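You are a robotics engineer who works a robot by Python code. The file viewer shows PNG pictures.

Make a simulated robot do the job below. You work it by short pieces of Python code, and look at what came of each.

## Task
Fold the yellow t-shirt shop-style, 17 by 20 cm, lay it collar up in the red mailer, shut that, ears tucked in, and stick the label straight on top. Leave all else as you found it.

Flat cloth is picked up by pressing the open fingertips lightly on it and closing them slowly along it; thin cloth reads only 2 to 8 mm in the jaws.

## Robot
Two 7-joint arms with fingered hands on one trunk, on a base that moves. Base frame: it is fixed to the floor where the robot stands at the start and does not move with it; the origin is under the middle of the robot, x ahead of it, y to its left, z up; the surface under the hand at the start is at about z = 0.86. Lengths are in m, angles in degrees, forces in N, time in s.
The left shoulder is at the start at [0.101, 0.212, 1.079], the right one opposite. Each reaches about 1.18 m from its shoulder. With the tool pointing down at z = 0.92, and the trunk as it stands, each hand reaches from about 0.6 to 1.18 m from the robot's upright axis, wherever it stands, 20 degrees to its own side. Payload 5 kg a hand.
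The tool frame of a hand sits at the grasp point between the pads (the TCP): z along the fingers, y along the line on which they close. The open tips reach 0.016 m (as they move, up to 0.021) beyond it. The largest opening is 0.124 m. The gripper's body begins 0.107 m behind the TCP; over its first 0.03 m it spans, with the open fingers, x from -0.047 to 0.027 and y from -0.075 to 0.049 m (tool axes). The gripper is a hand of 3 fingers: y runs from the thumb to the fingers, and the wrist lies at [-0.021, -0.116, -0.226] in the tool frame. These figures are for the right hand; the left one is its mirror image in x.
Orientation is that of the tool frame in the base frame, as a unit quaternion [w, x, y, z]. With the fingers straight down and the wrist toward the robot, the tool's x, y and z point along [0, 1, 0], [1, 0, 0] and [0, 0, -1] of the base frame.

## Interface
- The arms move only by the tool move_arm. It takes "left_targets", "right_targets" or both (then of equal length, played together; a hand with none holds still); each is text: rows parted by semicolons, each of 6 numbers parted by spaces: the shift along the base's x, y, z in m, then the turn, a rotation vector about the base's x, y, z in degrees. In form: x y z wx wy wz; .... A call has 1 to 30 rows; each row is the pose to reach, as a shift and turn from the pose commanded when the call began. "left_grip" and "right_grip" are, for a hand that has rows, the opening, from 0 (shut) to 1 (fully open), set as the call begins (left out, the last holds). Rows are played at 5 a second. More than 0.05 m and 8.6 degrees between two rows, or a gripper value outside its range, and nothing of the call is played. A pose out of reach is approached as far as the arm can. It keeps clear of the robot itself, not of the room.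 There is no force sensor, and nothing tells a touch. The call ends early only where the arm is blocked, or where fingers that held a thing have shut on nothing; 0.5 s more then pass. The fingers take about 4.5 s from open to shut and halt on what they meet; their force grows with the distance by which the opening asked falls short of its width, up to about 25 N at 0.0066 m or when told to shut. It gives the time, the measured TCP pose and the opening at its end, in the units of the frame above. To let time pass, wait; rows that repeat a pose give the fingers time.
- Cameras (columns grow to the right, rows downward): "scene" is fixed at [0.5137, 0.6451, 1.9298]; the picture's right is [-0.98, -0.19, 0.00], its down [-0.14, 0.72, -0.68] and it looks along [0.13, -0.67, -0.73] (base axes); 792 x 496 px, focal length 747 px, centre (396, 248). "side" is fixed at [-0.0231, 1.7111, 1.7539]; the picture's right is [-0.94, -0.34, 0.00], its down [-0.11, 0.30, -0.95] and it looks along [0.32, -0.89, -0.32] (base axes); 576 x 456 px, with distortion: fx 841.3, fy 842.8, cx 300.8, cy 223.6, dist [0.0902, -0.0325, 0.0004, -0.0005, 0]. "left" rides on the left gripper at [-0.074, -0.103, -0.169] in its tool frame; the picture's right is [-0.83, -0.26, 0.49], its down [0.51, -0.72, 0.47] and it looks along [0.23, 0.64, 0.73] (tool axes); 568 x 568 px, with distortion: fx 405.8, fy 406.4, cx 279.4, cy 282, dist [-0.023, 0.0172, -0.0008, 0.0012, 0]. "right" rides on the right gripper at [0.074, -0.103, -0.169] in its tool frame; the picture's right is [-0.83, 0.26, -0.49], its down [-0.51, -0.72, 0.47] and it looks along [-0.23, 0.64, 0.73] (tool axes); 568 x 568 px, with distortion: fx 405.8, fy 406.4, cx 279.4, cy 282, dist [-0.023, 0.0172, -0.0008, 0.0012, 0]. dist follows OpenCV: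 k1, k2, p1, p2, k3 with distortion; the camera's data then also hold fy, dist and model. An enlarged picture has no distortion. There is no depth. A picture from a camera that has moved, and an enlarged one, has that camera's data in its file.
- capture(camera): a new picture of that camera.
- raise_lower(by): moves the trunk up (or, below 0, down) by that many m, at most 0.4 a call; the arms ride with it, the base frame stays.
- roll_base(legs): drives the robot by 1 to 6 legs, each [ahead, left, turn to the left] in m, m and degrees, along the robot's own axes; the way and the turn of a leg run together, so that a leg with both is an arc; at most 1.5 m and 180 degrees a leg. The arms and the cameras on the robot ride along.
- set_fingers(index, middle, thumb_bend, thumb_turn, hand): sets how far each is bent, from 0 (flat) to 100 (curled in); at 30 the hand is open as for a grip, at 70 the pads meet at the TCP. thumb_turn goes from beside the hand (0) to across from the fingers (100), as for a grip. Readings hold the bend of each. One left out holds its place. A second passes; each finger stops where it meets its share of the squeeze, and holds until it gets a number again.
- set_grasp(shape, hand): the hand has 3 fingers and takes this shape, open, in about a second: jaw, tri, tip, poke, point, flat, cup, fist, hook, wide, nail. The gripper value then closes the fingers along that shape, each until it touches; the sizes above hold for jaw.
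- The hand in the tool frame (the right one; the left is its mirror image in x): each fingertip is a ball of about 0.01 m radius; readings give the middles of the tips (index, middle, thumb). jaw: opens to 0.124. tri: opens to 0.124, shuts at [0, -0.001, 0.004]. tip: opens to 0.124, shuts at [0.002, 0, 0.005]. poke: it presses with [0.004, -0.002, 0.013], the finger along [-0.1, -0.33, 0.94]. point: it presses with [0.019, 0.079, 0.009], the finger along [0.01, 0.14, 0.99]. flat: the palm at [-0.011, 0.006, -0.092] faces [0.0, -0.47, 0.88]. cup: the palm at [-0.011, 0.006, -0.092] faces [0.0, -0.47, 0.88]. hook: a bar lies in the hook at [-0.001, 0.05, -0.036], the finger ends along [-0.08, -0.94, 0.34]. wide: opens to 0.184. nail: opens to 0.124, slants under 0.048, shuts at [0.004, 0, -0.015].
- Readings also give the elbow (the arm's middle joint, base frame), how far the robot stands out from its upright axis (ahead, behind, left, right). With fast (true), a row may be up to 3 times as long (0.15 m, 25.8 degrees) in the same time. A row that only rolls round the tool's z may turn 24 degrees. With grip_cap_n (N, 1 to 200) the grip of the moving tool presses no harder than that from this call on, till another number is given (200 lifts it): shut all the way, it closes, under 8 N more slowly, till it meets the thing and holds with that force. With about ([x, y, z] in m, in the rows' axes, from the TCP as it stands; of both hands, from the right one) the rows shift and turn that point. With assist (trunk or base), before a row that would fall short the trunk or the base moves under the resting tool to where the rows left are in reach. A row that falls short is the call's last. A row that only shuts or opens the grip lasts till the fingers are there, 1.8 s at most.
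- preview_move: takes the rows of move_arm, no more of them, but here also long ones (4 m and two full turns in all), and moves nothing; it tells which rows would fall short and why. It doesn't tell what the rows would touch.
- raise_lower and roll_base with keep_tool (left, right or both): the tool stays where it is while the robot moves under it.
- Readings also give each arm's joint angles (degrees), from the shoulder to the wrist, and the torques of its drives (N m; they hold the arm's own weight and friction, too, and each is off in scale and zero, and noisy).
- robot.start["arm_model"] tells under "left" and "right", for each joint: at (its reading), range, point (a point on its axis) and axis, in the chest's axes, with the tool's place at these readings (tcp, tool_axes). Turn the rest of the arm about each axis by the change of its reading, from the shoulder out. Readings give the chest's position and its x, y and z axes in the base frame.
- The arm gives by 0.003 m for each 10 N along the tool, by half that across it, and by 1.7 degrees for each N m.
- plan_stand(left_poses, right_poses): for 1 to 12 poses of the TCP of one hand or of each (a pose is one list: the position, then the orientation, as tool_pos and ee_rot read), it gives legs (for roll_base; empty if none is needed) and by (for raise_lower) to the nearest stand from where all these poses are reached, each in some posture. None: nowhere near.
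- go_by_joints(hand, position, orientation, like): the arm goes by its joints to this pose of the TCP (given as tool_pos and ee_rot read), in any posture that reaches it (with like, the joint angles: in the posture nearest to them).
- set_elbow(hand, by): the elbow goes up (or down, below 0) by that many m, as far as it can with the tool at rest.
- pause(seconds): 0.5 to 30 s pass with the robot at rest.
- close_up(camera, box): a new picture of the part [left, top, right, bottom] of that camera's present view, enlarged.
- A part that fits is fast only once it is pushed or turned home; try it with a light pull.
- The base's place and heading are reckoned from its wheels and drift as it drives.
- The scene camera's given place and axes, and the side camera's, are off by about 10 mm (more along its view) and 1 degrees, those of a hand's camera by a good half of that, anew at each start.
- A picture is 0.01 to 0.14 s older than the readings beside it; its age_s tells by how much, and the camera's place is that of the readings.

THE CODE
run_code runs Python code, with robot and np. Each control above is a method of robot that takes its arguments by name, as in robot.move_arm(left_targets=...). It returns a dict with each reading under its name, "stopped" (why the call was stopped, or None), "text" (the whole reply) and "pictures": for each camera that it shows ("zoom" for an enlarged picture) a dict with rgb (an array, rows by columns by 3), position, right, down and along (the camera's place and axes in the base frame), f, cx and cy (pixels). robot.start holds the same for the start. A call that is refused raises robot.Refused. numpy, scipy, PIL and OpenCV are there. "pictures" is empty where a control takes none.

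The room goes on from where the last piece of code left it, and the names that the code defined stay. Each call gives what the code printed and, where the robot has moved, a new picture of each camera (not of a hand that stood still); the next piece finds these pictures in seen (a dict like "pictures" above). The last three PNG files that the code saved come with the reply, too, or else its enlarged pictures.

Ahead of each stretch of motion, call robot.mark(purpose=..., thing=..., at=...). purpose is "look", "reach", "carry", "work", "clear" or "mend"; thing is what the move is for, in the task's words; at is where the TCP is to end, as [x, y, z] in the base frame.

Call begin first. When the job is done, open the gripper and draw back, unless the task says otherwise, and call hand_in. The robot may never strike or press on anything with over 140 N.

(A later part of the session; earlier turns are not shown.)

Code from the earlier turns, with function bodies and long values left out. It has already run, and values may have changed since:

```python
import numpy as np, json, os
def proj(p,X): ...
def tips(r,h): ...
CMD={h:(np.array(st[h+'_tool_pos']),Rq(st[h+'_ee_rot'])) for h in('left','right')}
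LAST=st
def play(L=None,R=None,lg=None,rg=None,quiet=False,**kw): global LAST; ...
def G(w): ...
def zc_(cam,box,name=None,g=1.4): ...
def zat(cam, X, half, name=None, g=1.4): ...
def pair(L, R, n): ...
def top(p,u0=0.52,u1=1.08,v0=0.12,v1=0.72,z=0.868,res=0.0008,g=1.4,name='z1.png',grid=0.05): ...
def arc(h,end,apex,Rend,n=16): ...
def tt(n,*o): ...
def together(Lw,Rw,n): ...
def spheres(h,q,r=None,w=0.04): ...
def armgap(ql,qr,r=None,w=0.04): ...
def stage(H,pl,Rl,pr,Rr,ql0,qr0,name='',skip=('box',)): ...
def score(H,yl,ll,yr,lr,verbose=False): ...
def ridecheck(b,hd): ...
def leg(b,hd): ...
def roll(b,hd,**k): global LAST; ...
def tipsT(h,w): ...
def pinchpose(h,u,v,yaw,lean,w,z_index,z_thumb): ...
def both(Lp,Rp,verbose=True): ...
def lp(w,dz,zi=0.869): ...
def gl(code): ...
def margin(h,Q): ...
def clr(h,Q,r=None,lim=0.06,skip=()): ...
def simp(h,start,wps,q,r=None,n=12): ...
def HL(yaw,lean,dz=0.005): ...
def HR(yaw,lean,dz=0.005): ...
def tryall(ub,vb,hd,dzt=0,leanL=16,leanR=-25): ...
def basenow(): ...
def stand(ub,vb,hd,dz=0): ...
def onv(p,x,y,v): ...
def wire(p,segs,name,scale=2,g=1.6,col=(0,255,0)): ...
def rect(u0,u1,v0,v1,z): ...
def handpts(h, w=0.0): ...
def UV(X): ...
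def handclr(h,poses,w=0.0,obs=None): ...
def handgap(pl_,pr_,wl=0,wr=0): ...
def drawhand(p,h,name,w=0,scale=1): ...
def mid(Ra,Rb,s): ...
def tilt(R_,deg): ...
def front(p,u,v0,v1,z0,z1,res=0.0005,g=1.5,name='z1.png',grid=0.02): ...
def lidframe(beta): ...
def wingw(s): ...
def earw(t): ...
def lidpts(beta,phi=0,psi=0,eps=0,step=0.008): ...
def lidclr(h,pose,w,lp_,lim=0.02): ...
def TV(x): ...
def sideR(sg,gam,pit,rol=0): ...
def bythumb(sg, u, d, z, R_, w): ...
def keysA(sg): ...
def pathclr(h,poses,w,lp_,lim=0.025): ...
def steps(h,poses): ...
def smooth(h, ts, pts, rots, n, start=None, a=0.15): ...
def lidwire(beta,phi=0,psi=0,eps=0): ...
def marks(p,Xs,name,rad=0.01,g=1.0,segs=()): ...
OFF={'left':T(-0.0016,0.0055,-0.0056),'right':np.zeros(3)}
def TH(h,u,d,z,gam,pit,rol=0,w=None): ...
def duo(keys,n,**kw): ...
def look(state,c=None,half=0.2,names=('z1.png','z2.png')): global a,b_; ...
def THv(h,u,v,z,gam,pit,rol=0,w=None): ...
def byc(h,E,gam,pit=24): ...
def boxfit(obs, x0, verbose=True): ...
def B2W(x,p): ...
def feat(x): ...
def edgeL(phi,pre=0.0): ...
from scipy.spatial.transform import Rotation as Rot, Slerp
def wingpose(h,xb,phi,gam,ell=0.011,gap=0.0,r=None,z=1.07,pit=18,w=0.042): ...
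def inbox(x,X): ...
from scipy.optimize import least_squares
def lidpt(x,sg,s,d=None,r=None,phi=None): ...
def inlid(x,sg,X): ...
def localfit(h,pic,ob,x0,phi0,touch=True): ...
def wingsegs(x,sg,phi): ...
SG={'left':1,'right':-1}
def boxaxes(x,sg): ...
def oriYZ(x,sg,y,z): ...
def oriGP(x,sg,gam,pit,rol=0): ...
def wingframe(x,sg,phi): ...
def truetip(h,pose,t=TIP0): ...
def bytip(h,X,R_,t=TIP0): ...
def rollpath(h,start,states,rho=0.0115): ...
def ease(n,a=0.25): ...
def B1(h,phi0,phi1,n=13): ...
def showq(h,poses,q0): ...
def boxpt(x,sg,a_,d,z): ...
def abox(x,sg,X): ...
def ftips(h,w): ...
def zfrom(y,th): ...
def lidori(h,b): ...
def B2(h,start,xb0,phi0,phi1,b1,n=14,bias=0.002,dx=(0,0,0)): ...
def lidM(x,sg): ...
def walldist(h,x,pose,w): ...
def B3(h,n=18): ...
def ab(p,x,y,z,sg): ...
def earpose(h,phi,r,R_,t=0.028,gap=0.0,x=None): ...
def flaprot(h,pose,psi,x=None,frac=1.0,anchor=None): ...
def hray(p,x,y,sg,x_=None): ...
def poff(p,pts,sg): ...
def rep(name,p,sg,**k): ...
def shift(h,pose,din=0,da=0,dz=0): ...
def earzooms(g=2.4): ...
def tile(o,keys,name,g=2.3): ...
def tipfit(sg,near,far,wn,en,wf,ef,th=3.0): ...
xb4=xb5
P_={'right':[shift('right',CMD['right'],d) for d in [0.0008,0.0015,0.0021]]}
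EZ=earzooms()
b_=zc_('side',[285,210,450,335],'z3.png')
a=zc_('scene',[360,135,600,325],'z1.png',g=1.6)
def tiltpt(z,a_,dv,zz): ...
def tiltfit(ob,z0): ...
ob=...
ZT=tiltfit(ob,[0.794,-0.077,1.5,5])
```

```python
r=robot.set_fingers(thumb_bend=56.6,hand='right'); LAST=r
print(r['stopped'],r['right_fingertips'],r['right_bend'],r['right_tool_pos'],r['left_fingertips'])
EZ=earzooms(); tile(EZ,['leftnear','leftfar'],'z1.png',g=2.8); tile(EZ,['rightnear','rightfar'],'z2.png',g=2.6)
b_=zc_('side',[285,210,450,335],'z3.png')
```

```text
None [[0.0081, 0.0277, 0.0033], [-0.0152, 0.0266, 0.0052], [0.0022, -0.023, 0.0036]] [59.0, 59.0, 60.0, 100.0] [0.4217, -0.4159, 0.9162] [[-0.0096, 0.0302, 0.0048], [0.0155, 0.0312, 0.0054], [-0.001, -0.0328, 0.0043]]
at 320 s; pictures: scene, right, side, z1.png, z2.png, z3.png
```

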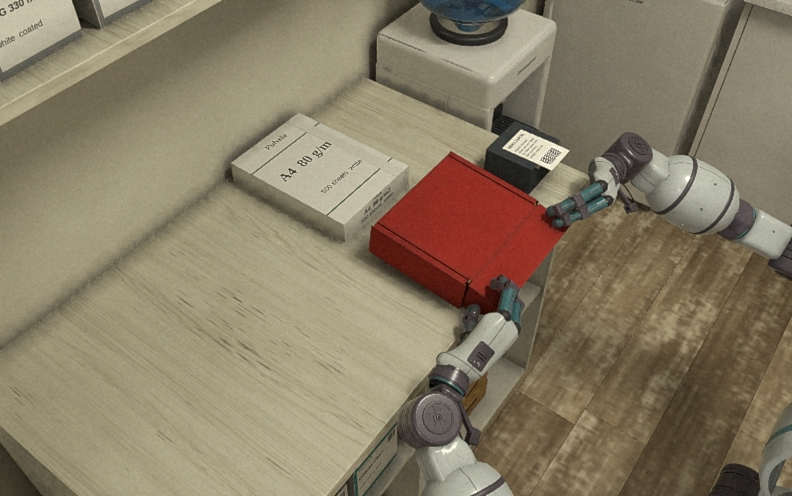

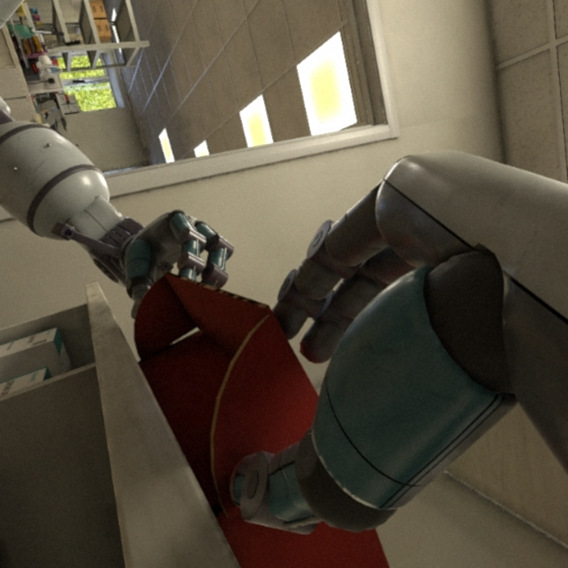

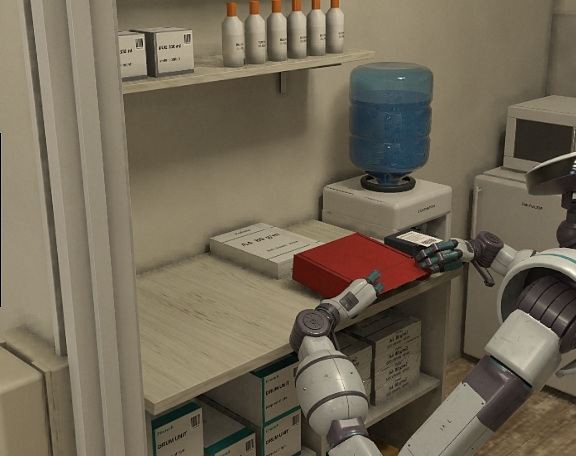

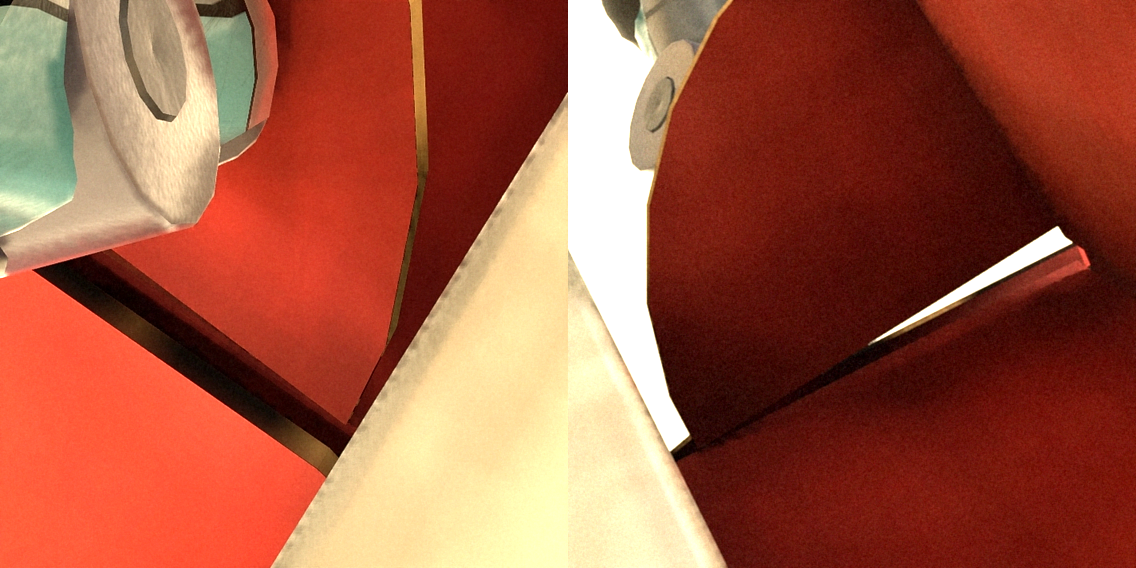

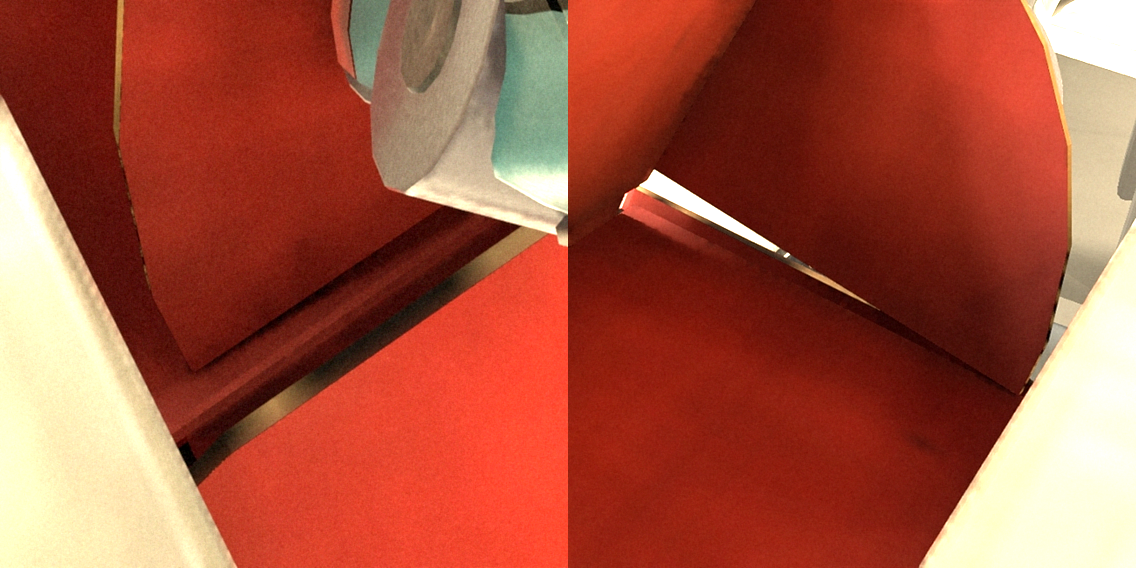

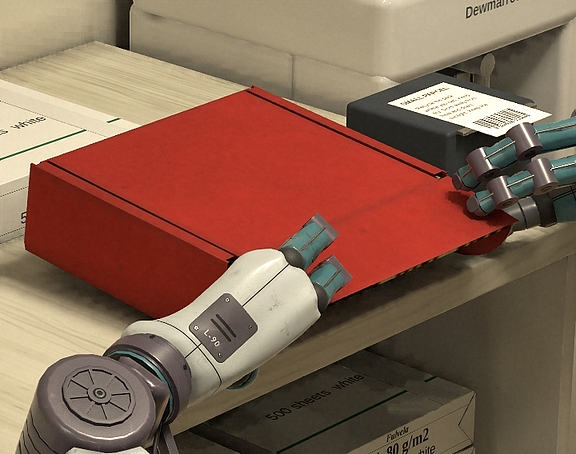

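```python
r=robot.capture(camera='right')
print(r['text'][:1500])
EZ=earzooms(); tile(EZ,['leftnear','leftfar'],'z1.png',g=2.8); tile(EZ,['rightnear','rightfar'],'z2.png',g=2.6)
z7=zat('side',boxpt(xb4,-1,0.225,0.127,0.90),0.06,'z3.png',g=1.9)
```

```text
taken
at 320 s; pictures: z1.png, z2.png, z3.png
```

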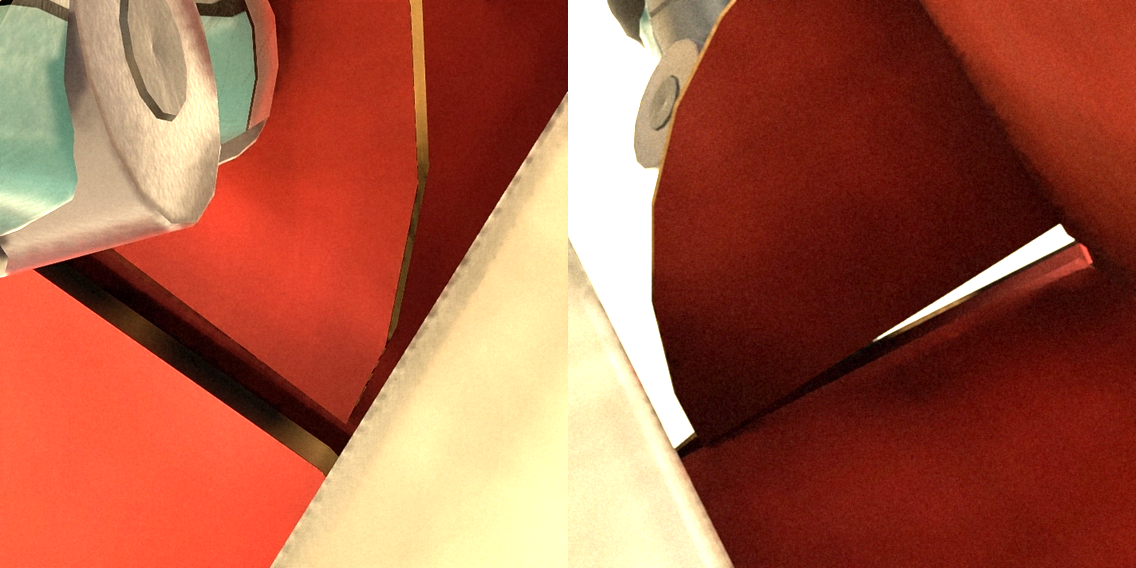

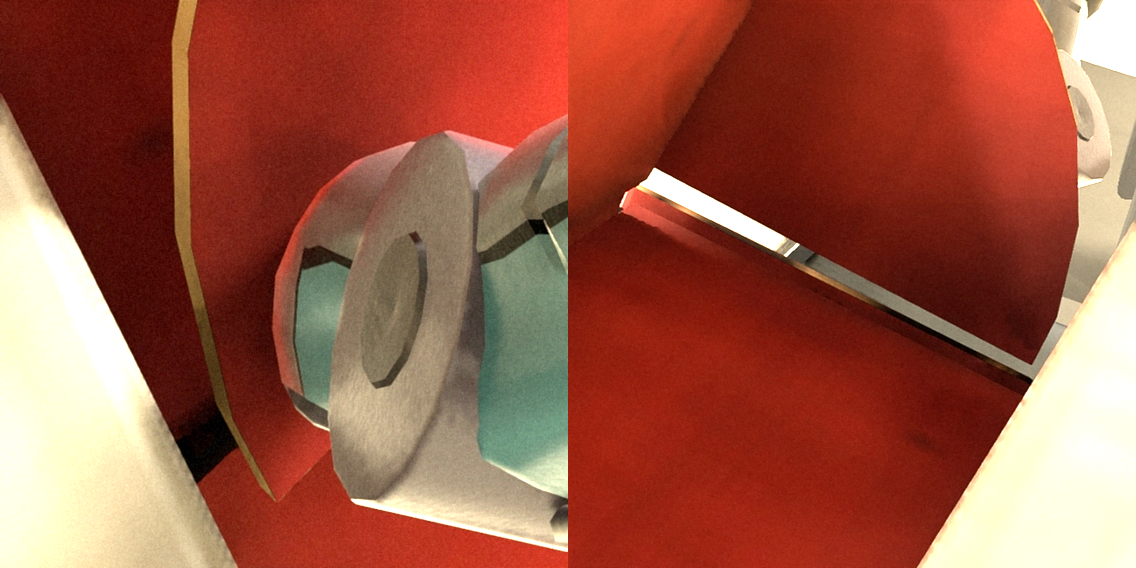

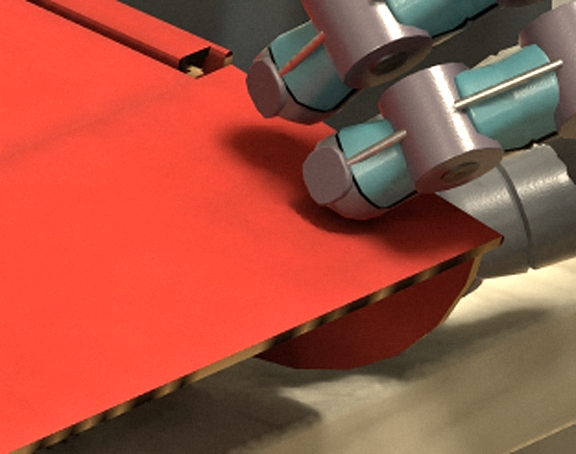

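```python
r=robot.pause(seconds=0.5); LAST=r
for h in SG: print(h,r[h+'_fingertips'],r[h+'_bend'],r[h+'_width'],r[h+'_tool_pos'],r[h+'_joint torques'],r[h+'_shape'],[np.round(abox(xb4,SG[h],X),4) for X in tips(LAST,h)-OFF[h]])
q3=zat('left',tiltpt(ZT,0.204,0.125,0.872),0.011,None); q1=zat('right',tiltpt(ZT,0.204,0.125,0.872),0.015,None)
tile({'a':q3,'b':q1},'ab','z1.png',g=4.2)
q5=zat('scene',tiltpt(ZT,0.204,0.125,0.875),0.02,'z2.png',g=2.6)
q6=zat('side',tiltpt(ZT,0.204,0.125,0.885),0.035,'z3.png',g=2.4)
```

```text
left [[-0.0073, 0.0307, 0.0063], [0.0155, 0.0312, 0.0054], [-0.001, -0.0328, 0.0043]] [56.0, 56.0, 57.0, 100.0] 0.0403 [0.5178, -0.1896, 0.911] [22.87, 14.68, 8.66, 11.22, 1.22, 0.36, 0.24] jaw [array([0.256 , 0.0991, 0.9316]), array([0.2402, 0.1046, 0.9472]), array([0.2222, 0.1357, 0.8917])]
right [[0.0081, 0.0277, 0.0033], [-0.0152, 0.0266, 0.0052], [0.0003, -0.0238, 0.003]] [59.0, 59.0, 61.0, 100.0] 0.0376 [0.4218, -0.4157, 0.9164] [24.25, 17.33, 12.88, 9.97, 1.72, 0.61, 0.18] fingers [array([0.2573, 0.0987, 0.9295]), array([0.239 , 0.1028, 0.9435]), array([0.2272, 0.1281, 0.8987])]
at 321 s; pictures: scene, right, side, z1.png, z2.png, z3.png
```

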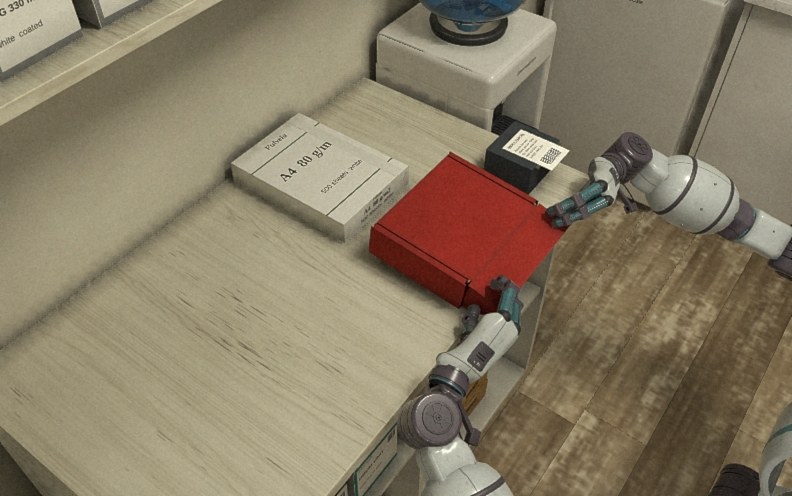

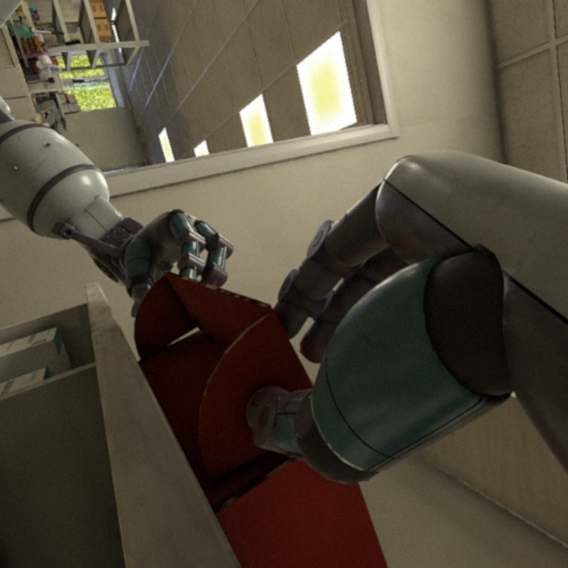

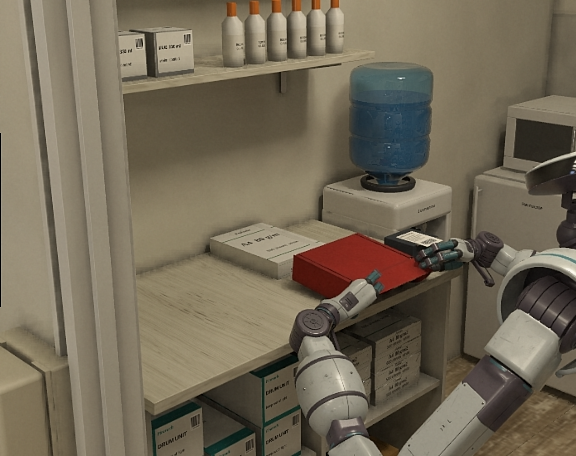

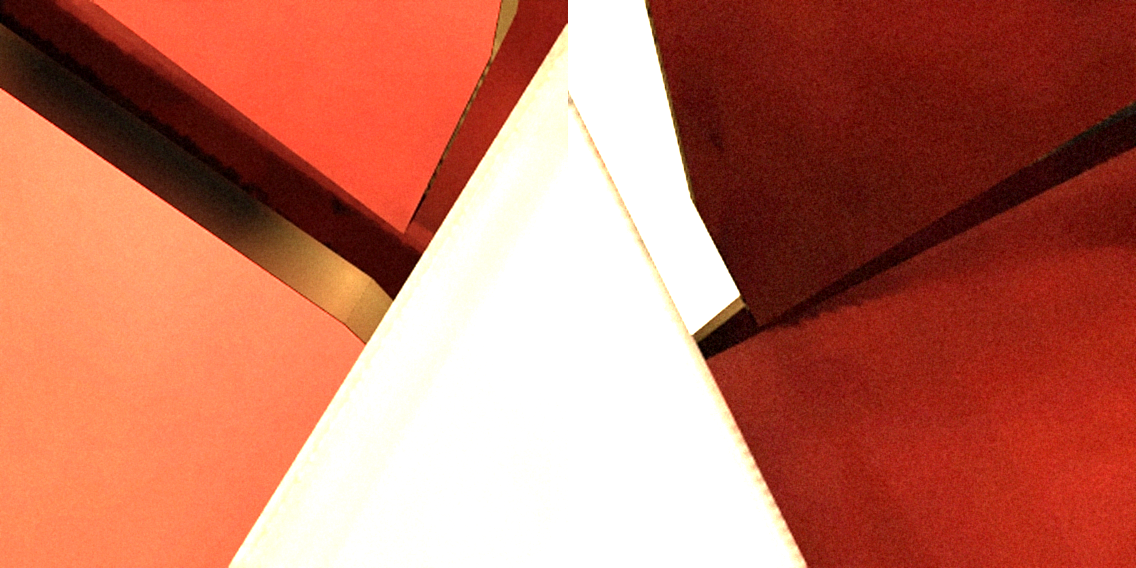

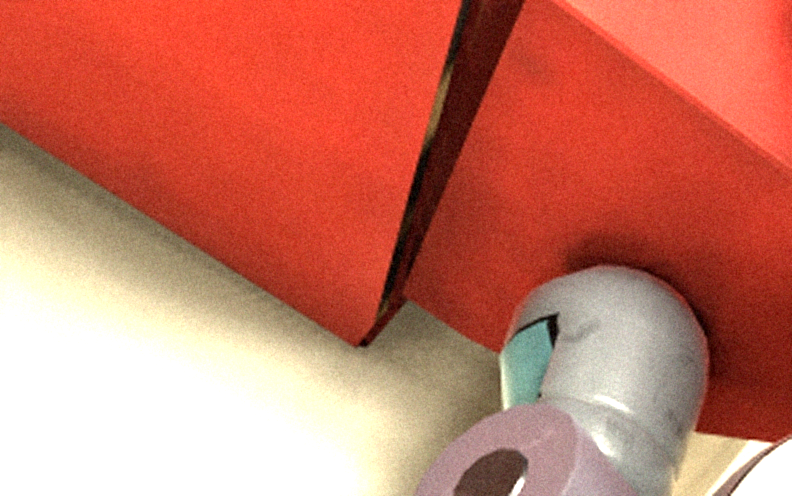

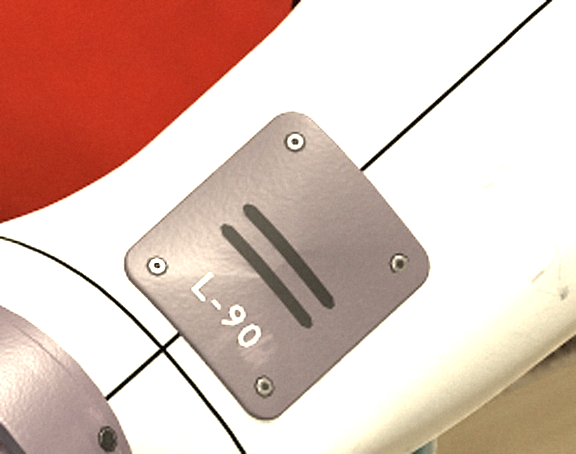

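```python
xb6=np.array([ZT[0],ZT[1],ZT[2],90.])
def rotabout(h,pose,C,ang,x):
    U,O,Z=boxaxes(x,1); Rr=Rot.from_rotvec(-O*np.radians(ang))
    return bytip(h,C+Rr.apply(truetip(h,pose)-C),Rr*pose[1])
Cb=boxpt(xb6,1,0.2035,0,0.861)
P_={}
for h in SG:
    P_[h]=[]
    for t,ps,o in [(0.8,0,0),(2.6,0,0),(4.6,0,0),(6.3,0.3,0.2),(6.9,1.2,0.7),(6.9,1.8,1)]:
        p=flaprot(h,rotabout(h,CMD[h],Cb,-t,xb6),-ps,xb6)
        P_[h].append(shift(h,p,-0.0012*o if h=='left' else 0))
robot.mark(purpose='mend',thing='mailer ears',at=[float(v) for v in P_['left'][-1][0]])
play(P_['left'],P_['right'],rg=G(0.042))
xb4=xb6
for h in SG: print(h,LAST[h+'_fingertips'],LAST[h+'_shape'],[np.round(abox(xb4,SG[h],X),4) for X in tips(LAST,h)-OFF[h]])
```

```text
left t=322.3 [ 0.5233 -0.1918  0.9174] err mm [-0.7  0.5  1.5] deg [0.  0.3 0.1] w 0.0432 elbow uv [0.14 0.47 0.75] q [57.3, 41.6, -15.6, 113.0, 132.1, -50.5, -98.4]
right t=322.3 [ 0.428  -0.4191  0.9223] err mm [-0.7 -0.7  0.4] deg [-0.   0.4 -0.3] w 0.0386 elbow uv [ 0.14 -0.6   0.77] q [57.7, 44.9, -13.0, 108.0, 139.4, -57.7, -101.9]
left [[-0.0088, 0.0311, 0.0052], [0.0155, 0.0312, 0.0054], [-0.0001, -0.0322, 0.0032]] jaw [array([0.2635, 0.097 , 0.9402]), array([0.2438, 0.1024, 0.9533]), array([0.2347, 0.1347, 0.8972])]
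right [[0.0081, 0.0277, 0.0033], [-0.0149, 0.0305, 0.0051], [0.0012, -0.0238, 0.0032]] jaw [array([0.2586, 0.1019, 0.938 ]), array([0.24  , 0.1037, 0.9519]), array([0.2338, 0.1305, 0.9023])]
at 322 s; pictures: scene, right, left, side
```

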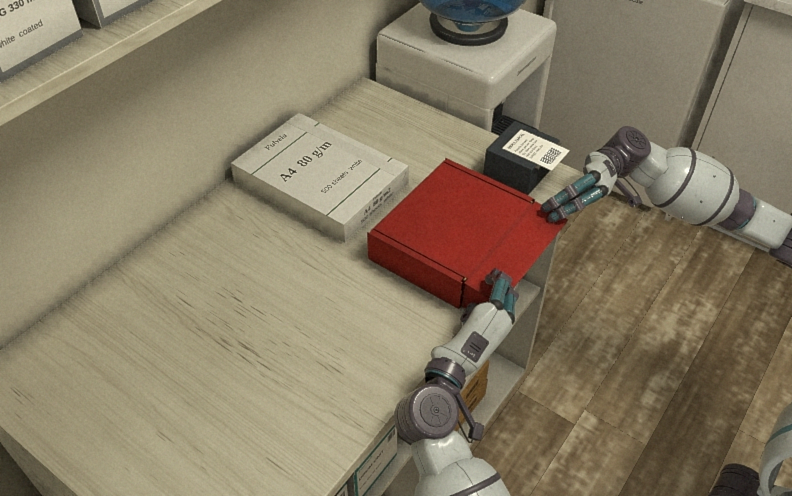

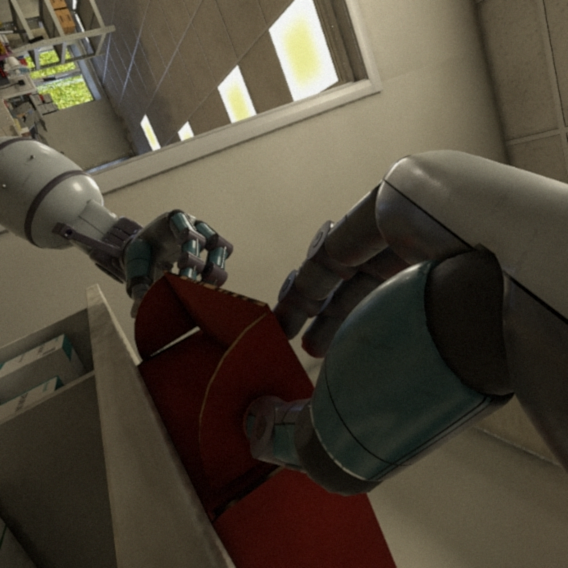

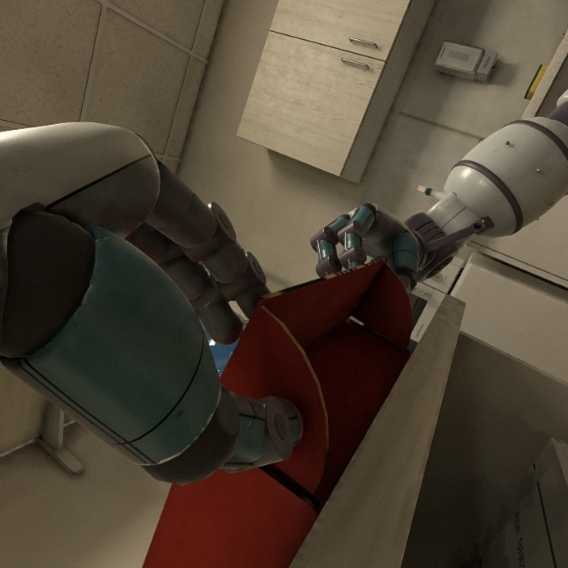

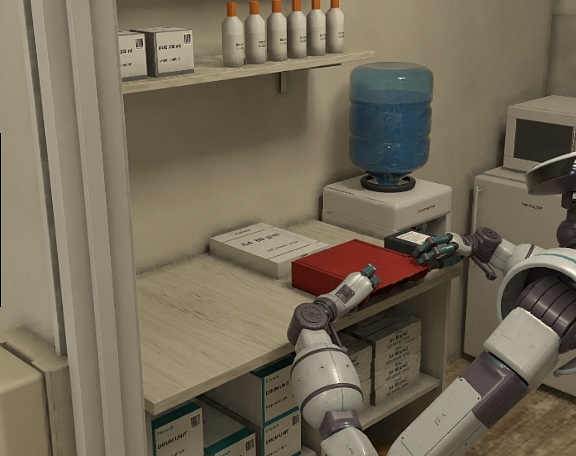

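```python
def tipzooms(name1='z1.png',name2='z2.png'):
    o={}
    for h,oh in [('left','right'),('right','left')]:
        X=boxpt(xb4,SG[h],0.205,0.126,0.872)
        o[h+'near']=zat(h,X,0.014,None); o[h+'far']=zat(oh,X,0.02,None)
    tile(o,['leftnear','leftfar'],name1,g=3.6); tile(o,['rightnear','rightfar'],name2,g=3.2); return o
TZ=tipzooms()
b_=zc_('side',[285,210,450,335],'z3.png')
```

```text
at 322 s; pictures: z1.png, z2.png, z3.png
```

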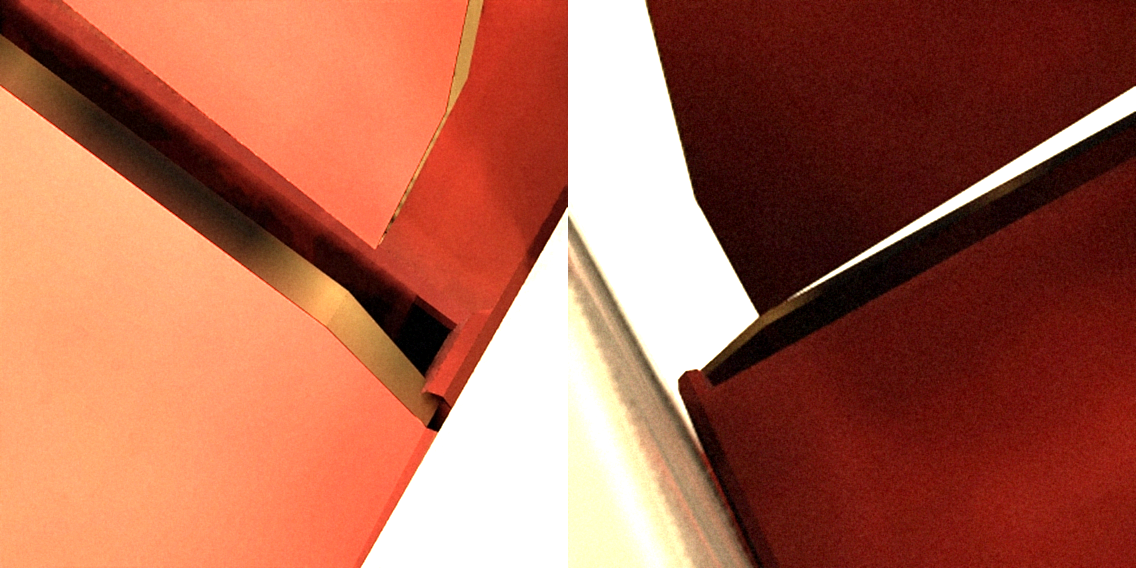

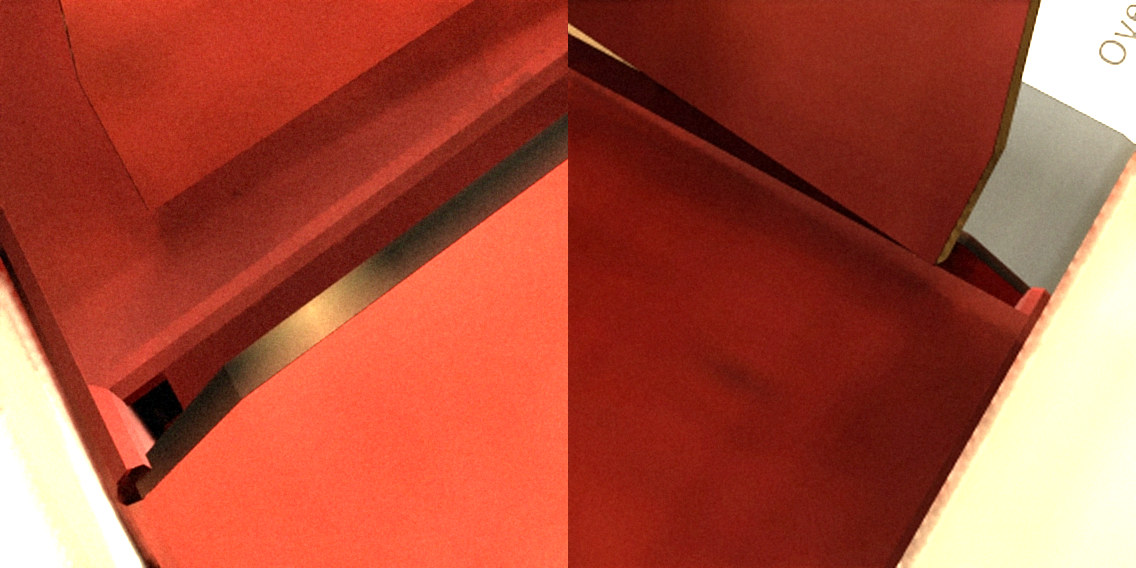

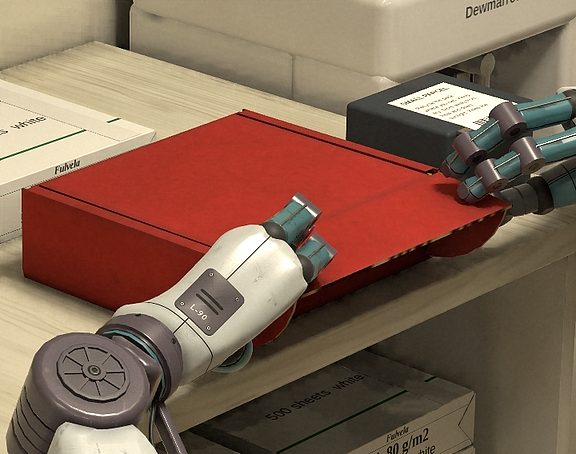

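```python
tipfit(1,TZ['leftnear'],TZ['leftfar'],[(0,87),(326,326)],(378,249),[(1136-568,112),(762-568,316)],(762-568,318),th=2.8)
tipfit(-1,TZ['rightnear'],TZ['rightfar'],[(568,160),(241,400)],(152,216),[(0,27),(963-568,233)],(939-568,263),th=2.8)
rep('Rn',TZ['rightnear'],-1,wout=[(568,160),(241,400)],win=[(568,115),(226,365)],f1=[(568,72),(112,397)],f2=[(568,52),(105,385)],f3=[(568,30),(100,370)])
rep('Rf',TZ['rightfar'],-1,wout=[(0,27),(963-568,233)],win=[(0,40),(70,75)],f=[(0,68),(1015-568,308)])
print(LAST['right_bend'],LAST['left_bend'])
```

```text
tip da 2.0 dd -5.6 wall [3.4 1.1] z 0.865
tip da 2.4 dd -14.0 wall [0.7 6.6] z 0.868
Rn
    wout [([0.78, -0.63], np.float64(0.8), np.float64(0.886)), ([0.78, -0.63], np.float64(0.7), np.float64(0.868))]
    win [([0.78, -0.62], np.float64(2.5), np.float64(0.888)), ([0.78, -0.62], np.float64(2.4), np.float64(0.868))]
    f1 [([0.79, -0.61], np.float64(4.2), np.float64(0.889)), ([0.79, -0.61], np.float64(4.3), np.float64(0.862))]
    f2 [([0.79, -0.61], np.float64(4.9), np.float64(0.889)), ([0.79, -0.61], np.float64(4.9), np.float64(0.862))]
    f3 [([0.79, -0.61], np.float64(5.8), np.float64(0.89)), ([0.79, -0.61], np.float64(5.6), np.float64(0.862))]
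Rf
    wout [([0.95, 0.32], np.float64(6.4), np.float64(0.898)), ([0.95, 0.32], np.float64(6.6), np.float64(0.867))]
    win [([0.95, 0.32], np.float64(5.6), np.float64(0.898)), ([0.95, 0.32], np.float64(5.7), np.float64(0.892))]
    f [([0.95, 0.32], np.float64(3.8), np.float64(0.897)), ([0.95, 0.32], np.float64(3.6), np.float64(0.862))]
[59.0, 56.0, 60.0, 100.0] [56.0, 56.0, 55.0, 100.0]
at 322 s; pictures: none, as the robot has not moved
```

```python
play(None,[CMD['right']],rg=G(0.047))
for h in SG: print(h,LAST[h+'_fingertips'],LAST[h+'_shape'],[np.round(abox(xb4,SG[h],X),4) for X in tips(LAST,h)-OFF[h]])
```

```text
right t=323.5 [ 0.4281 -0.4186  0.922 ] err mm [-0.6 -0.2  0.1] deg [ 0.   0.3 -0.2] w 0.0502 elbow uv [ 0.14 -0.6   0.77] q [57.7, 44.8, -13.0, 108.0, 139.4, -57.7, -101.9]
left [[-0.009, 0.0319, 0.0049], [0.0155, 0.0312, 0.0054], [0.0005, -0.0323, 0.0039]] jaw [array([0.264 , 0.0968, 0.9409]), array([0.2437, 0.1025, 0.9535]), array([0.234 , 0.1345, 0.8974])]
right [[0.0084, 0.0322, 0.0051], [-0.0148, 0.0332, 0.0048], [0.0001, -0.0386, 0.0042]] jaw [array([0.2599, 0.0976, 0.9403]), array([0.2414, 0.1021, 0.9537]), array([0.227 , 0.1371, 0.8909])]
at 323 s; pictures: scene, right, side
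```

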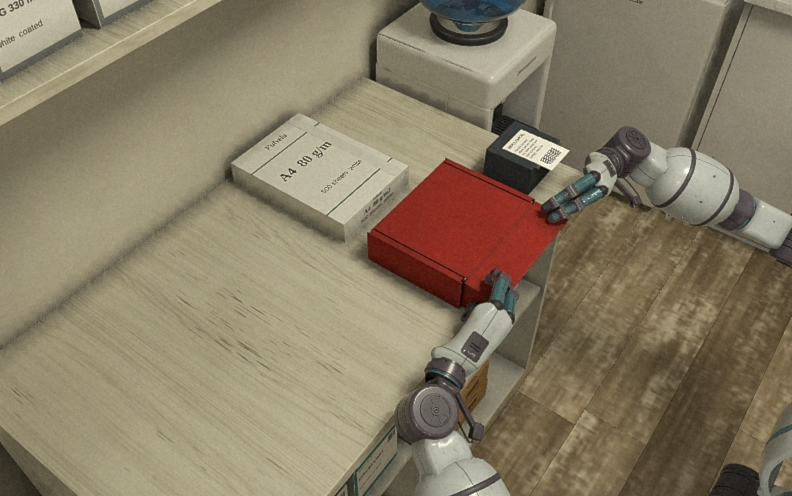

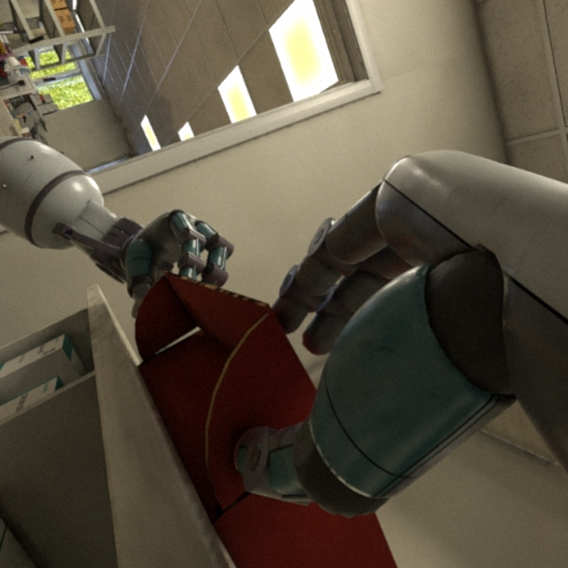

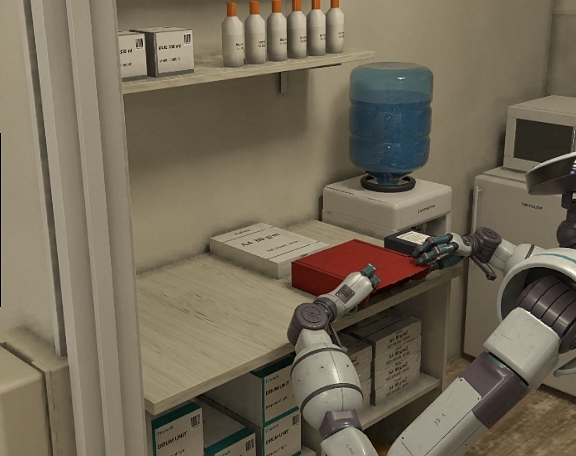

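```python
TZ=tipzooms()
```

```text
at 323 s; pictures: z1.png, z2.png
```

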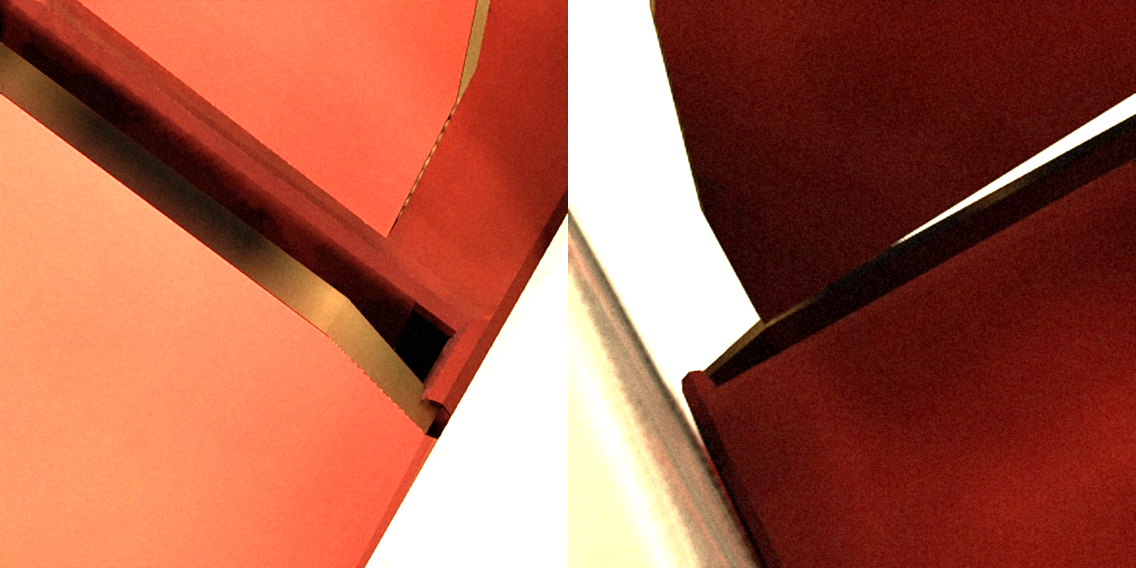

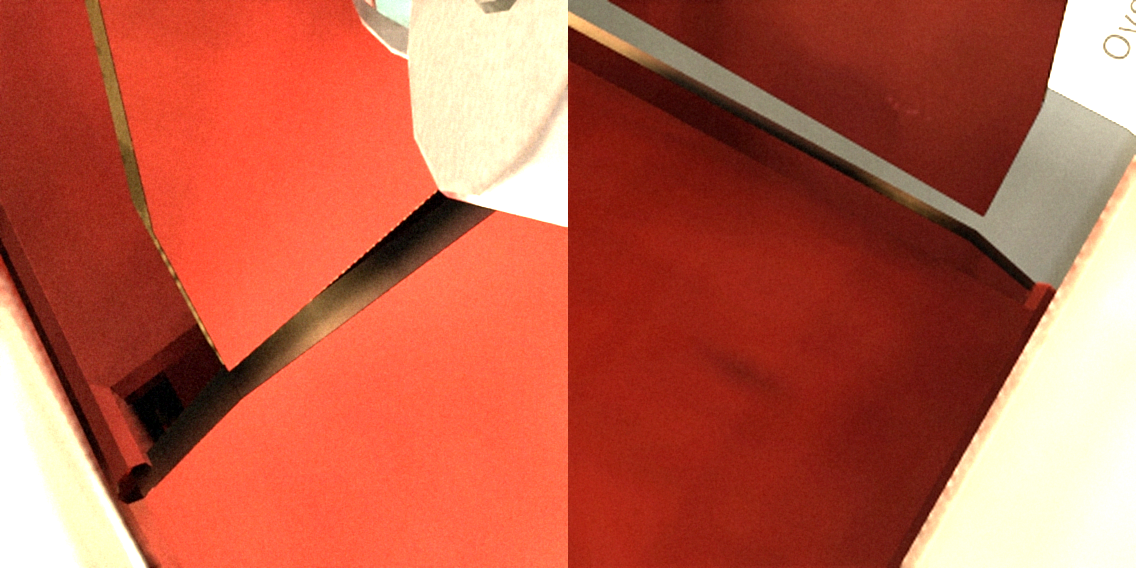

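```python
tipfit(1,TZ['leftnear'],TZ['leftfar'],[(0,94),(326,333)],(388,238),[(1136-568,115),(765-568,319)],(768-568,327),th=2.8)
tipfit(-1,TZ['rightnear'],TZ['rightfar'],[(497,211),(241,400)],(230,371),[(0,11),(975-568,229)],(985-568,216),th=2.8)
```

```text
tip da 2.0 dd -7.1 wall [3.3 1. ] z 0.865
tip da 2.0 dd -1.1 wall [0.7 6.7] z 0.867
at 323 s; pictures: none, as the robot has not moved
```

```python
P_={'left':[shift('left',CMD['left'],d) for d in [-0.0006,-0.0010]],'right':[shift('right',CMD['right'],d) for d in [0.0016,0.0027]]}
play(P_['left'],P_['right'])
for h in SG: print(h,LAST[h+'_fingertips'],LAST[h+'_shape'],[np.round(abox(xb4,SG[h],X),4) for X in tips(LAST,h)-OFF[h]])
```

```text
left t=324.4 [ 0.5241 -0.191   0.9172] err mm [-0.3  0.4  1.3] deg [0.  0.3 0.1] w 0.0406 elbow uv [0.14 0.47 0.75] q [57.2, 41.6, -15.5, 112.9, 132.2, -50.7, -98.5]
right t=324.4 [ 0.4292 -0.4162  0.9222] err mm [-0.6 -0.3  0.3] deg [ 0.   0.3 -0.2] w 0.0469 elbow uv [ 0.14 -0.6   0.77] q [57.9, 44.7, -13.2, 108.1, 139.1, -57.4, -101.8]
left [[-0.0084, 0.0315, 0.0047], [0.0155, 0.0312, 0.0054], [0.0005, -0.0323, 0.0039]] jaw [array([0.2631, 0.0984, 0.9407]), array([0.2433, 0.1035, 0.9531]), array([0.2335, 0.1353, 0.897 ])]
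right [[0.0084, 0.0322, 0.0051], [-0.0148, 0.0332, 0.0048], [0.0, -0.0338, 0.0042]] jaw [array([0.2599, 0.095 , 0.9405]), array([0.2414, 0.0994, 0.9539]), array([0.2287, 0.132 , 0.8949])]
at 324 s; pictures: scene, right, side
```

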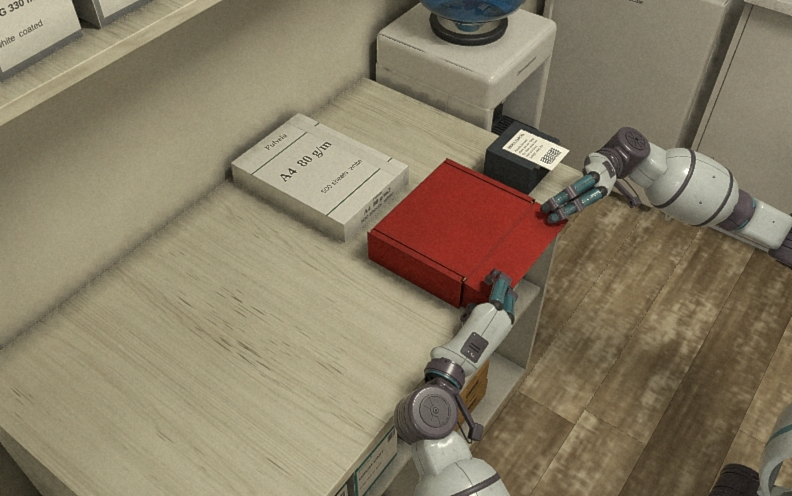

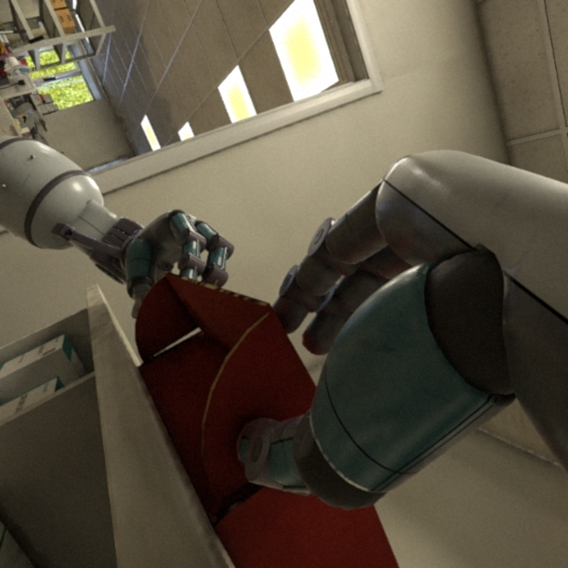

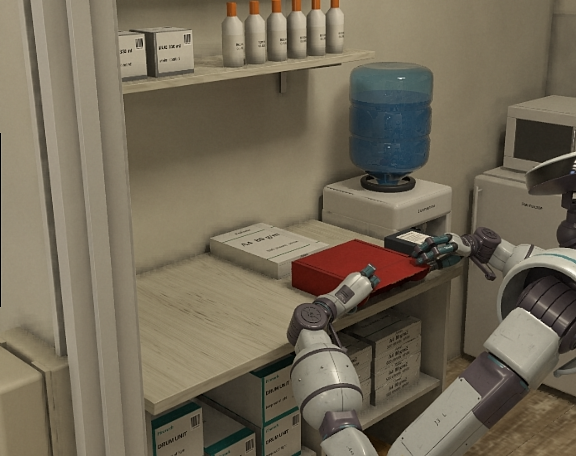

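```python
TZ=tipzooms()
```

```text
at 324 s; pictures: z1.png, z2.png
```

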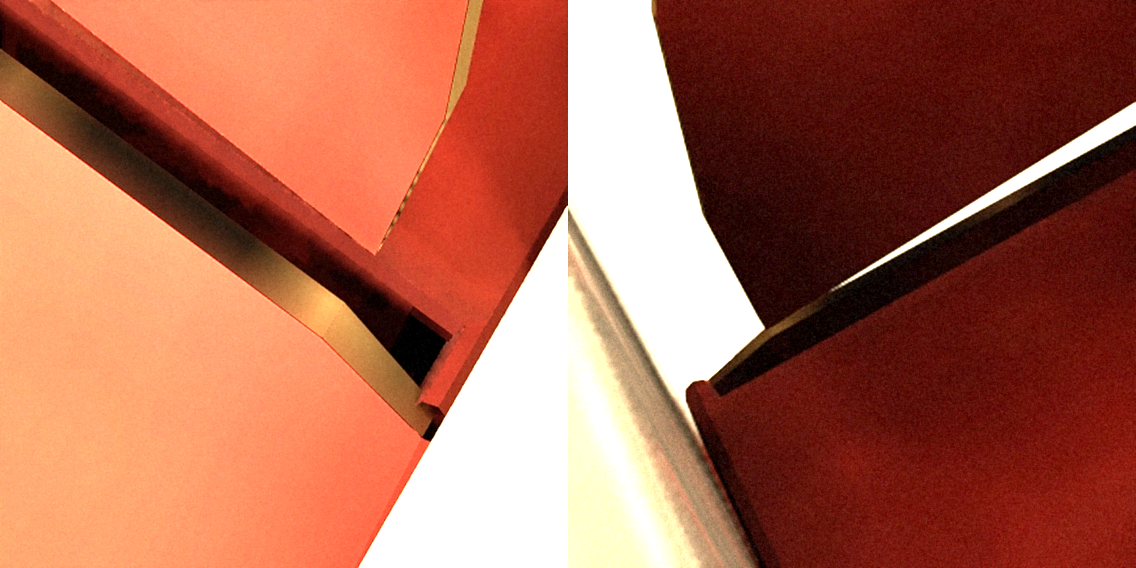

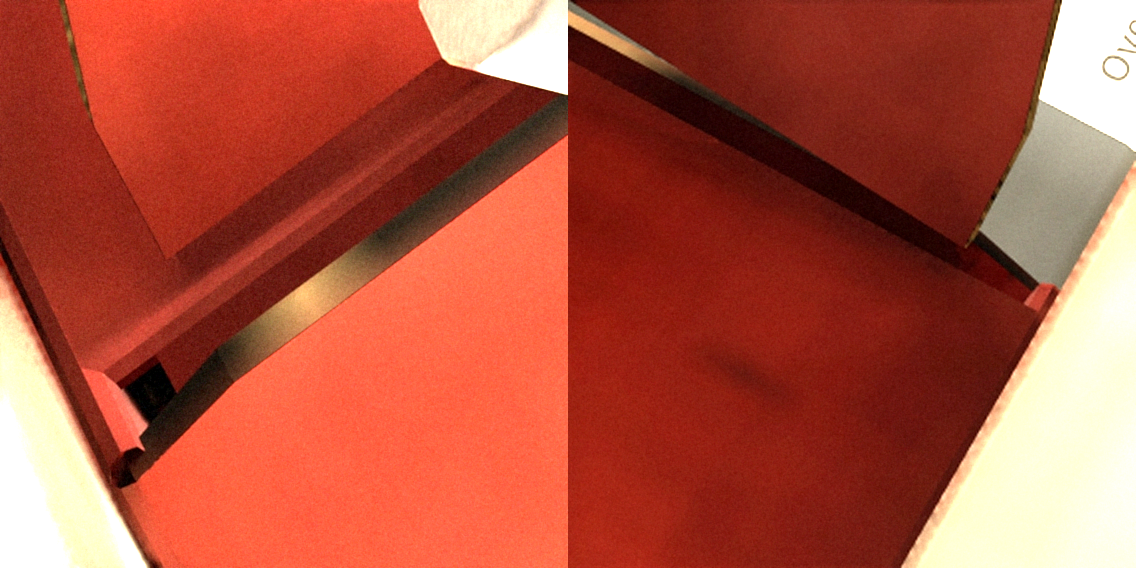

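```python
rl=tipfit(1,TZ['leftnear'],TZ['leftfar'],[(0,101),(321,336)],(376,254),[(1136-568,125),(767-568,328)],(768-568,332),th=2.8)
rr=tipfit(-1,TZ['rightnear'],TZ['rightfar'],[(568,135),(235,381)],(168,259),[(0,8),(978-568,230)],(967-568,248),th=2.8)
dl=(-5.2-rl[1])/1.85/1000; dr=(-5.4-rr[1])/1.65/1000; print(dl,dr)
P_={'left':[shift('left',CMD['left'],-dl*f) for f in [0.6,1]],'right':[shift('right',CMD['right'],-dr*f) for f in [0.6,1]]}
play(P_['left'],P_['right'])
for h in SG: print(h,LAST[h+'_fingertips'],LAST[h+'_shape'],[np.round(abox(xb4,SG[h],X),4) for X in tips(LAST,h)-OFF[h]])
```

```text
tip da 2.0 dd -6.0 wall [2.8 0.6] z 0.865
tip da 2.0 dd -9.4 wall [1.7 7.4] z 0.867
0.0004363057937441409 0.002404417420421001
left t=325.3 [ 0.5236 -0.1903  0.9179] err mm [-1.   0.7  2. ] deg [-0.   0.2  0.3] w 0.0413 elbow uv [0.14 0.47 0.75] q [57.2, 41.7, -15.4, 113.0, 132.2, -50.6, -98.4]
right t=325.3 [ 0.4278 -0.4179  0.9225] err mm [-1.   0.2  0.6] deg [ 0.   0.3 -0.2] w 0.0439 elbow uv [ 0.14 -0.6   0.77] q [57.7, 44.8, -12.9, 108.1, 139.2, -57.6, -101.8]
left [[-0.0081, 0.0296, 0.0052], [0.0155, 0.0312, 0.0054], [0.0005, -0.0323, 0.0039]] jaw [array([0.2627, 0.0995, 0.9399]), array([0.2441, 0.1039, 0.9538]), array([0.2342, 0.1358, 0.8977])]
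right [[0.0084, 0.0322, 0.0051], [-0.0148, 0.0332, 0.0048], [0.0, -0.0338, 0.0042]] jaw [array([0.2604, 0.0971, 0.9408]), array([0.242 , 0.1015, 0.9542]), array([0.2293, 0.1341, 0.8952])]
at 325 s; pictures: scene, side
```

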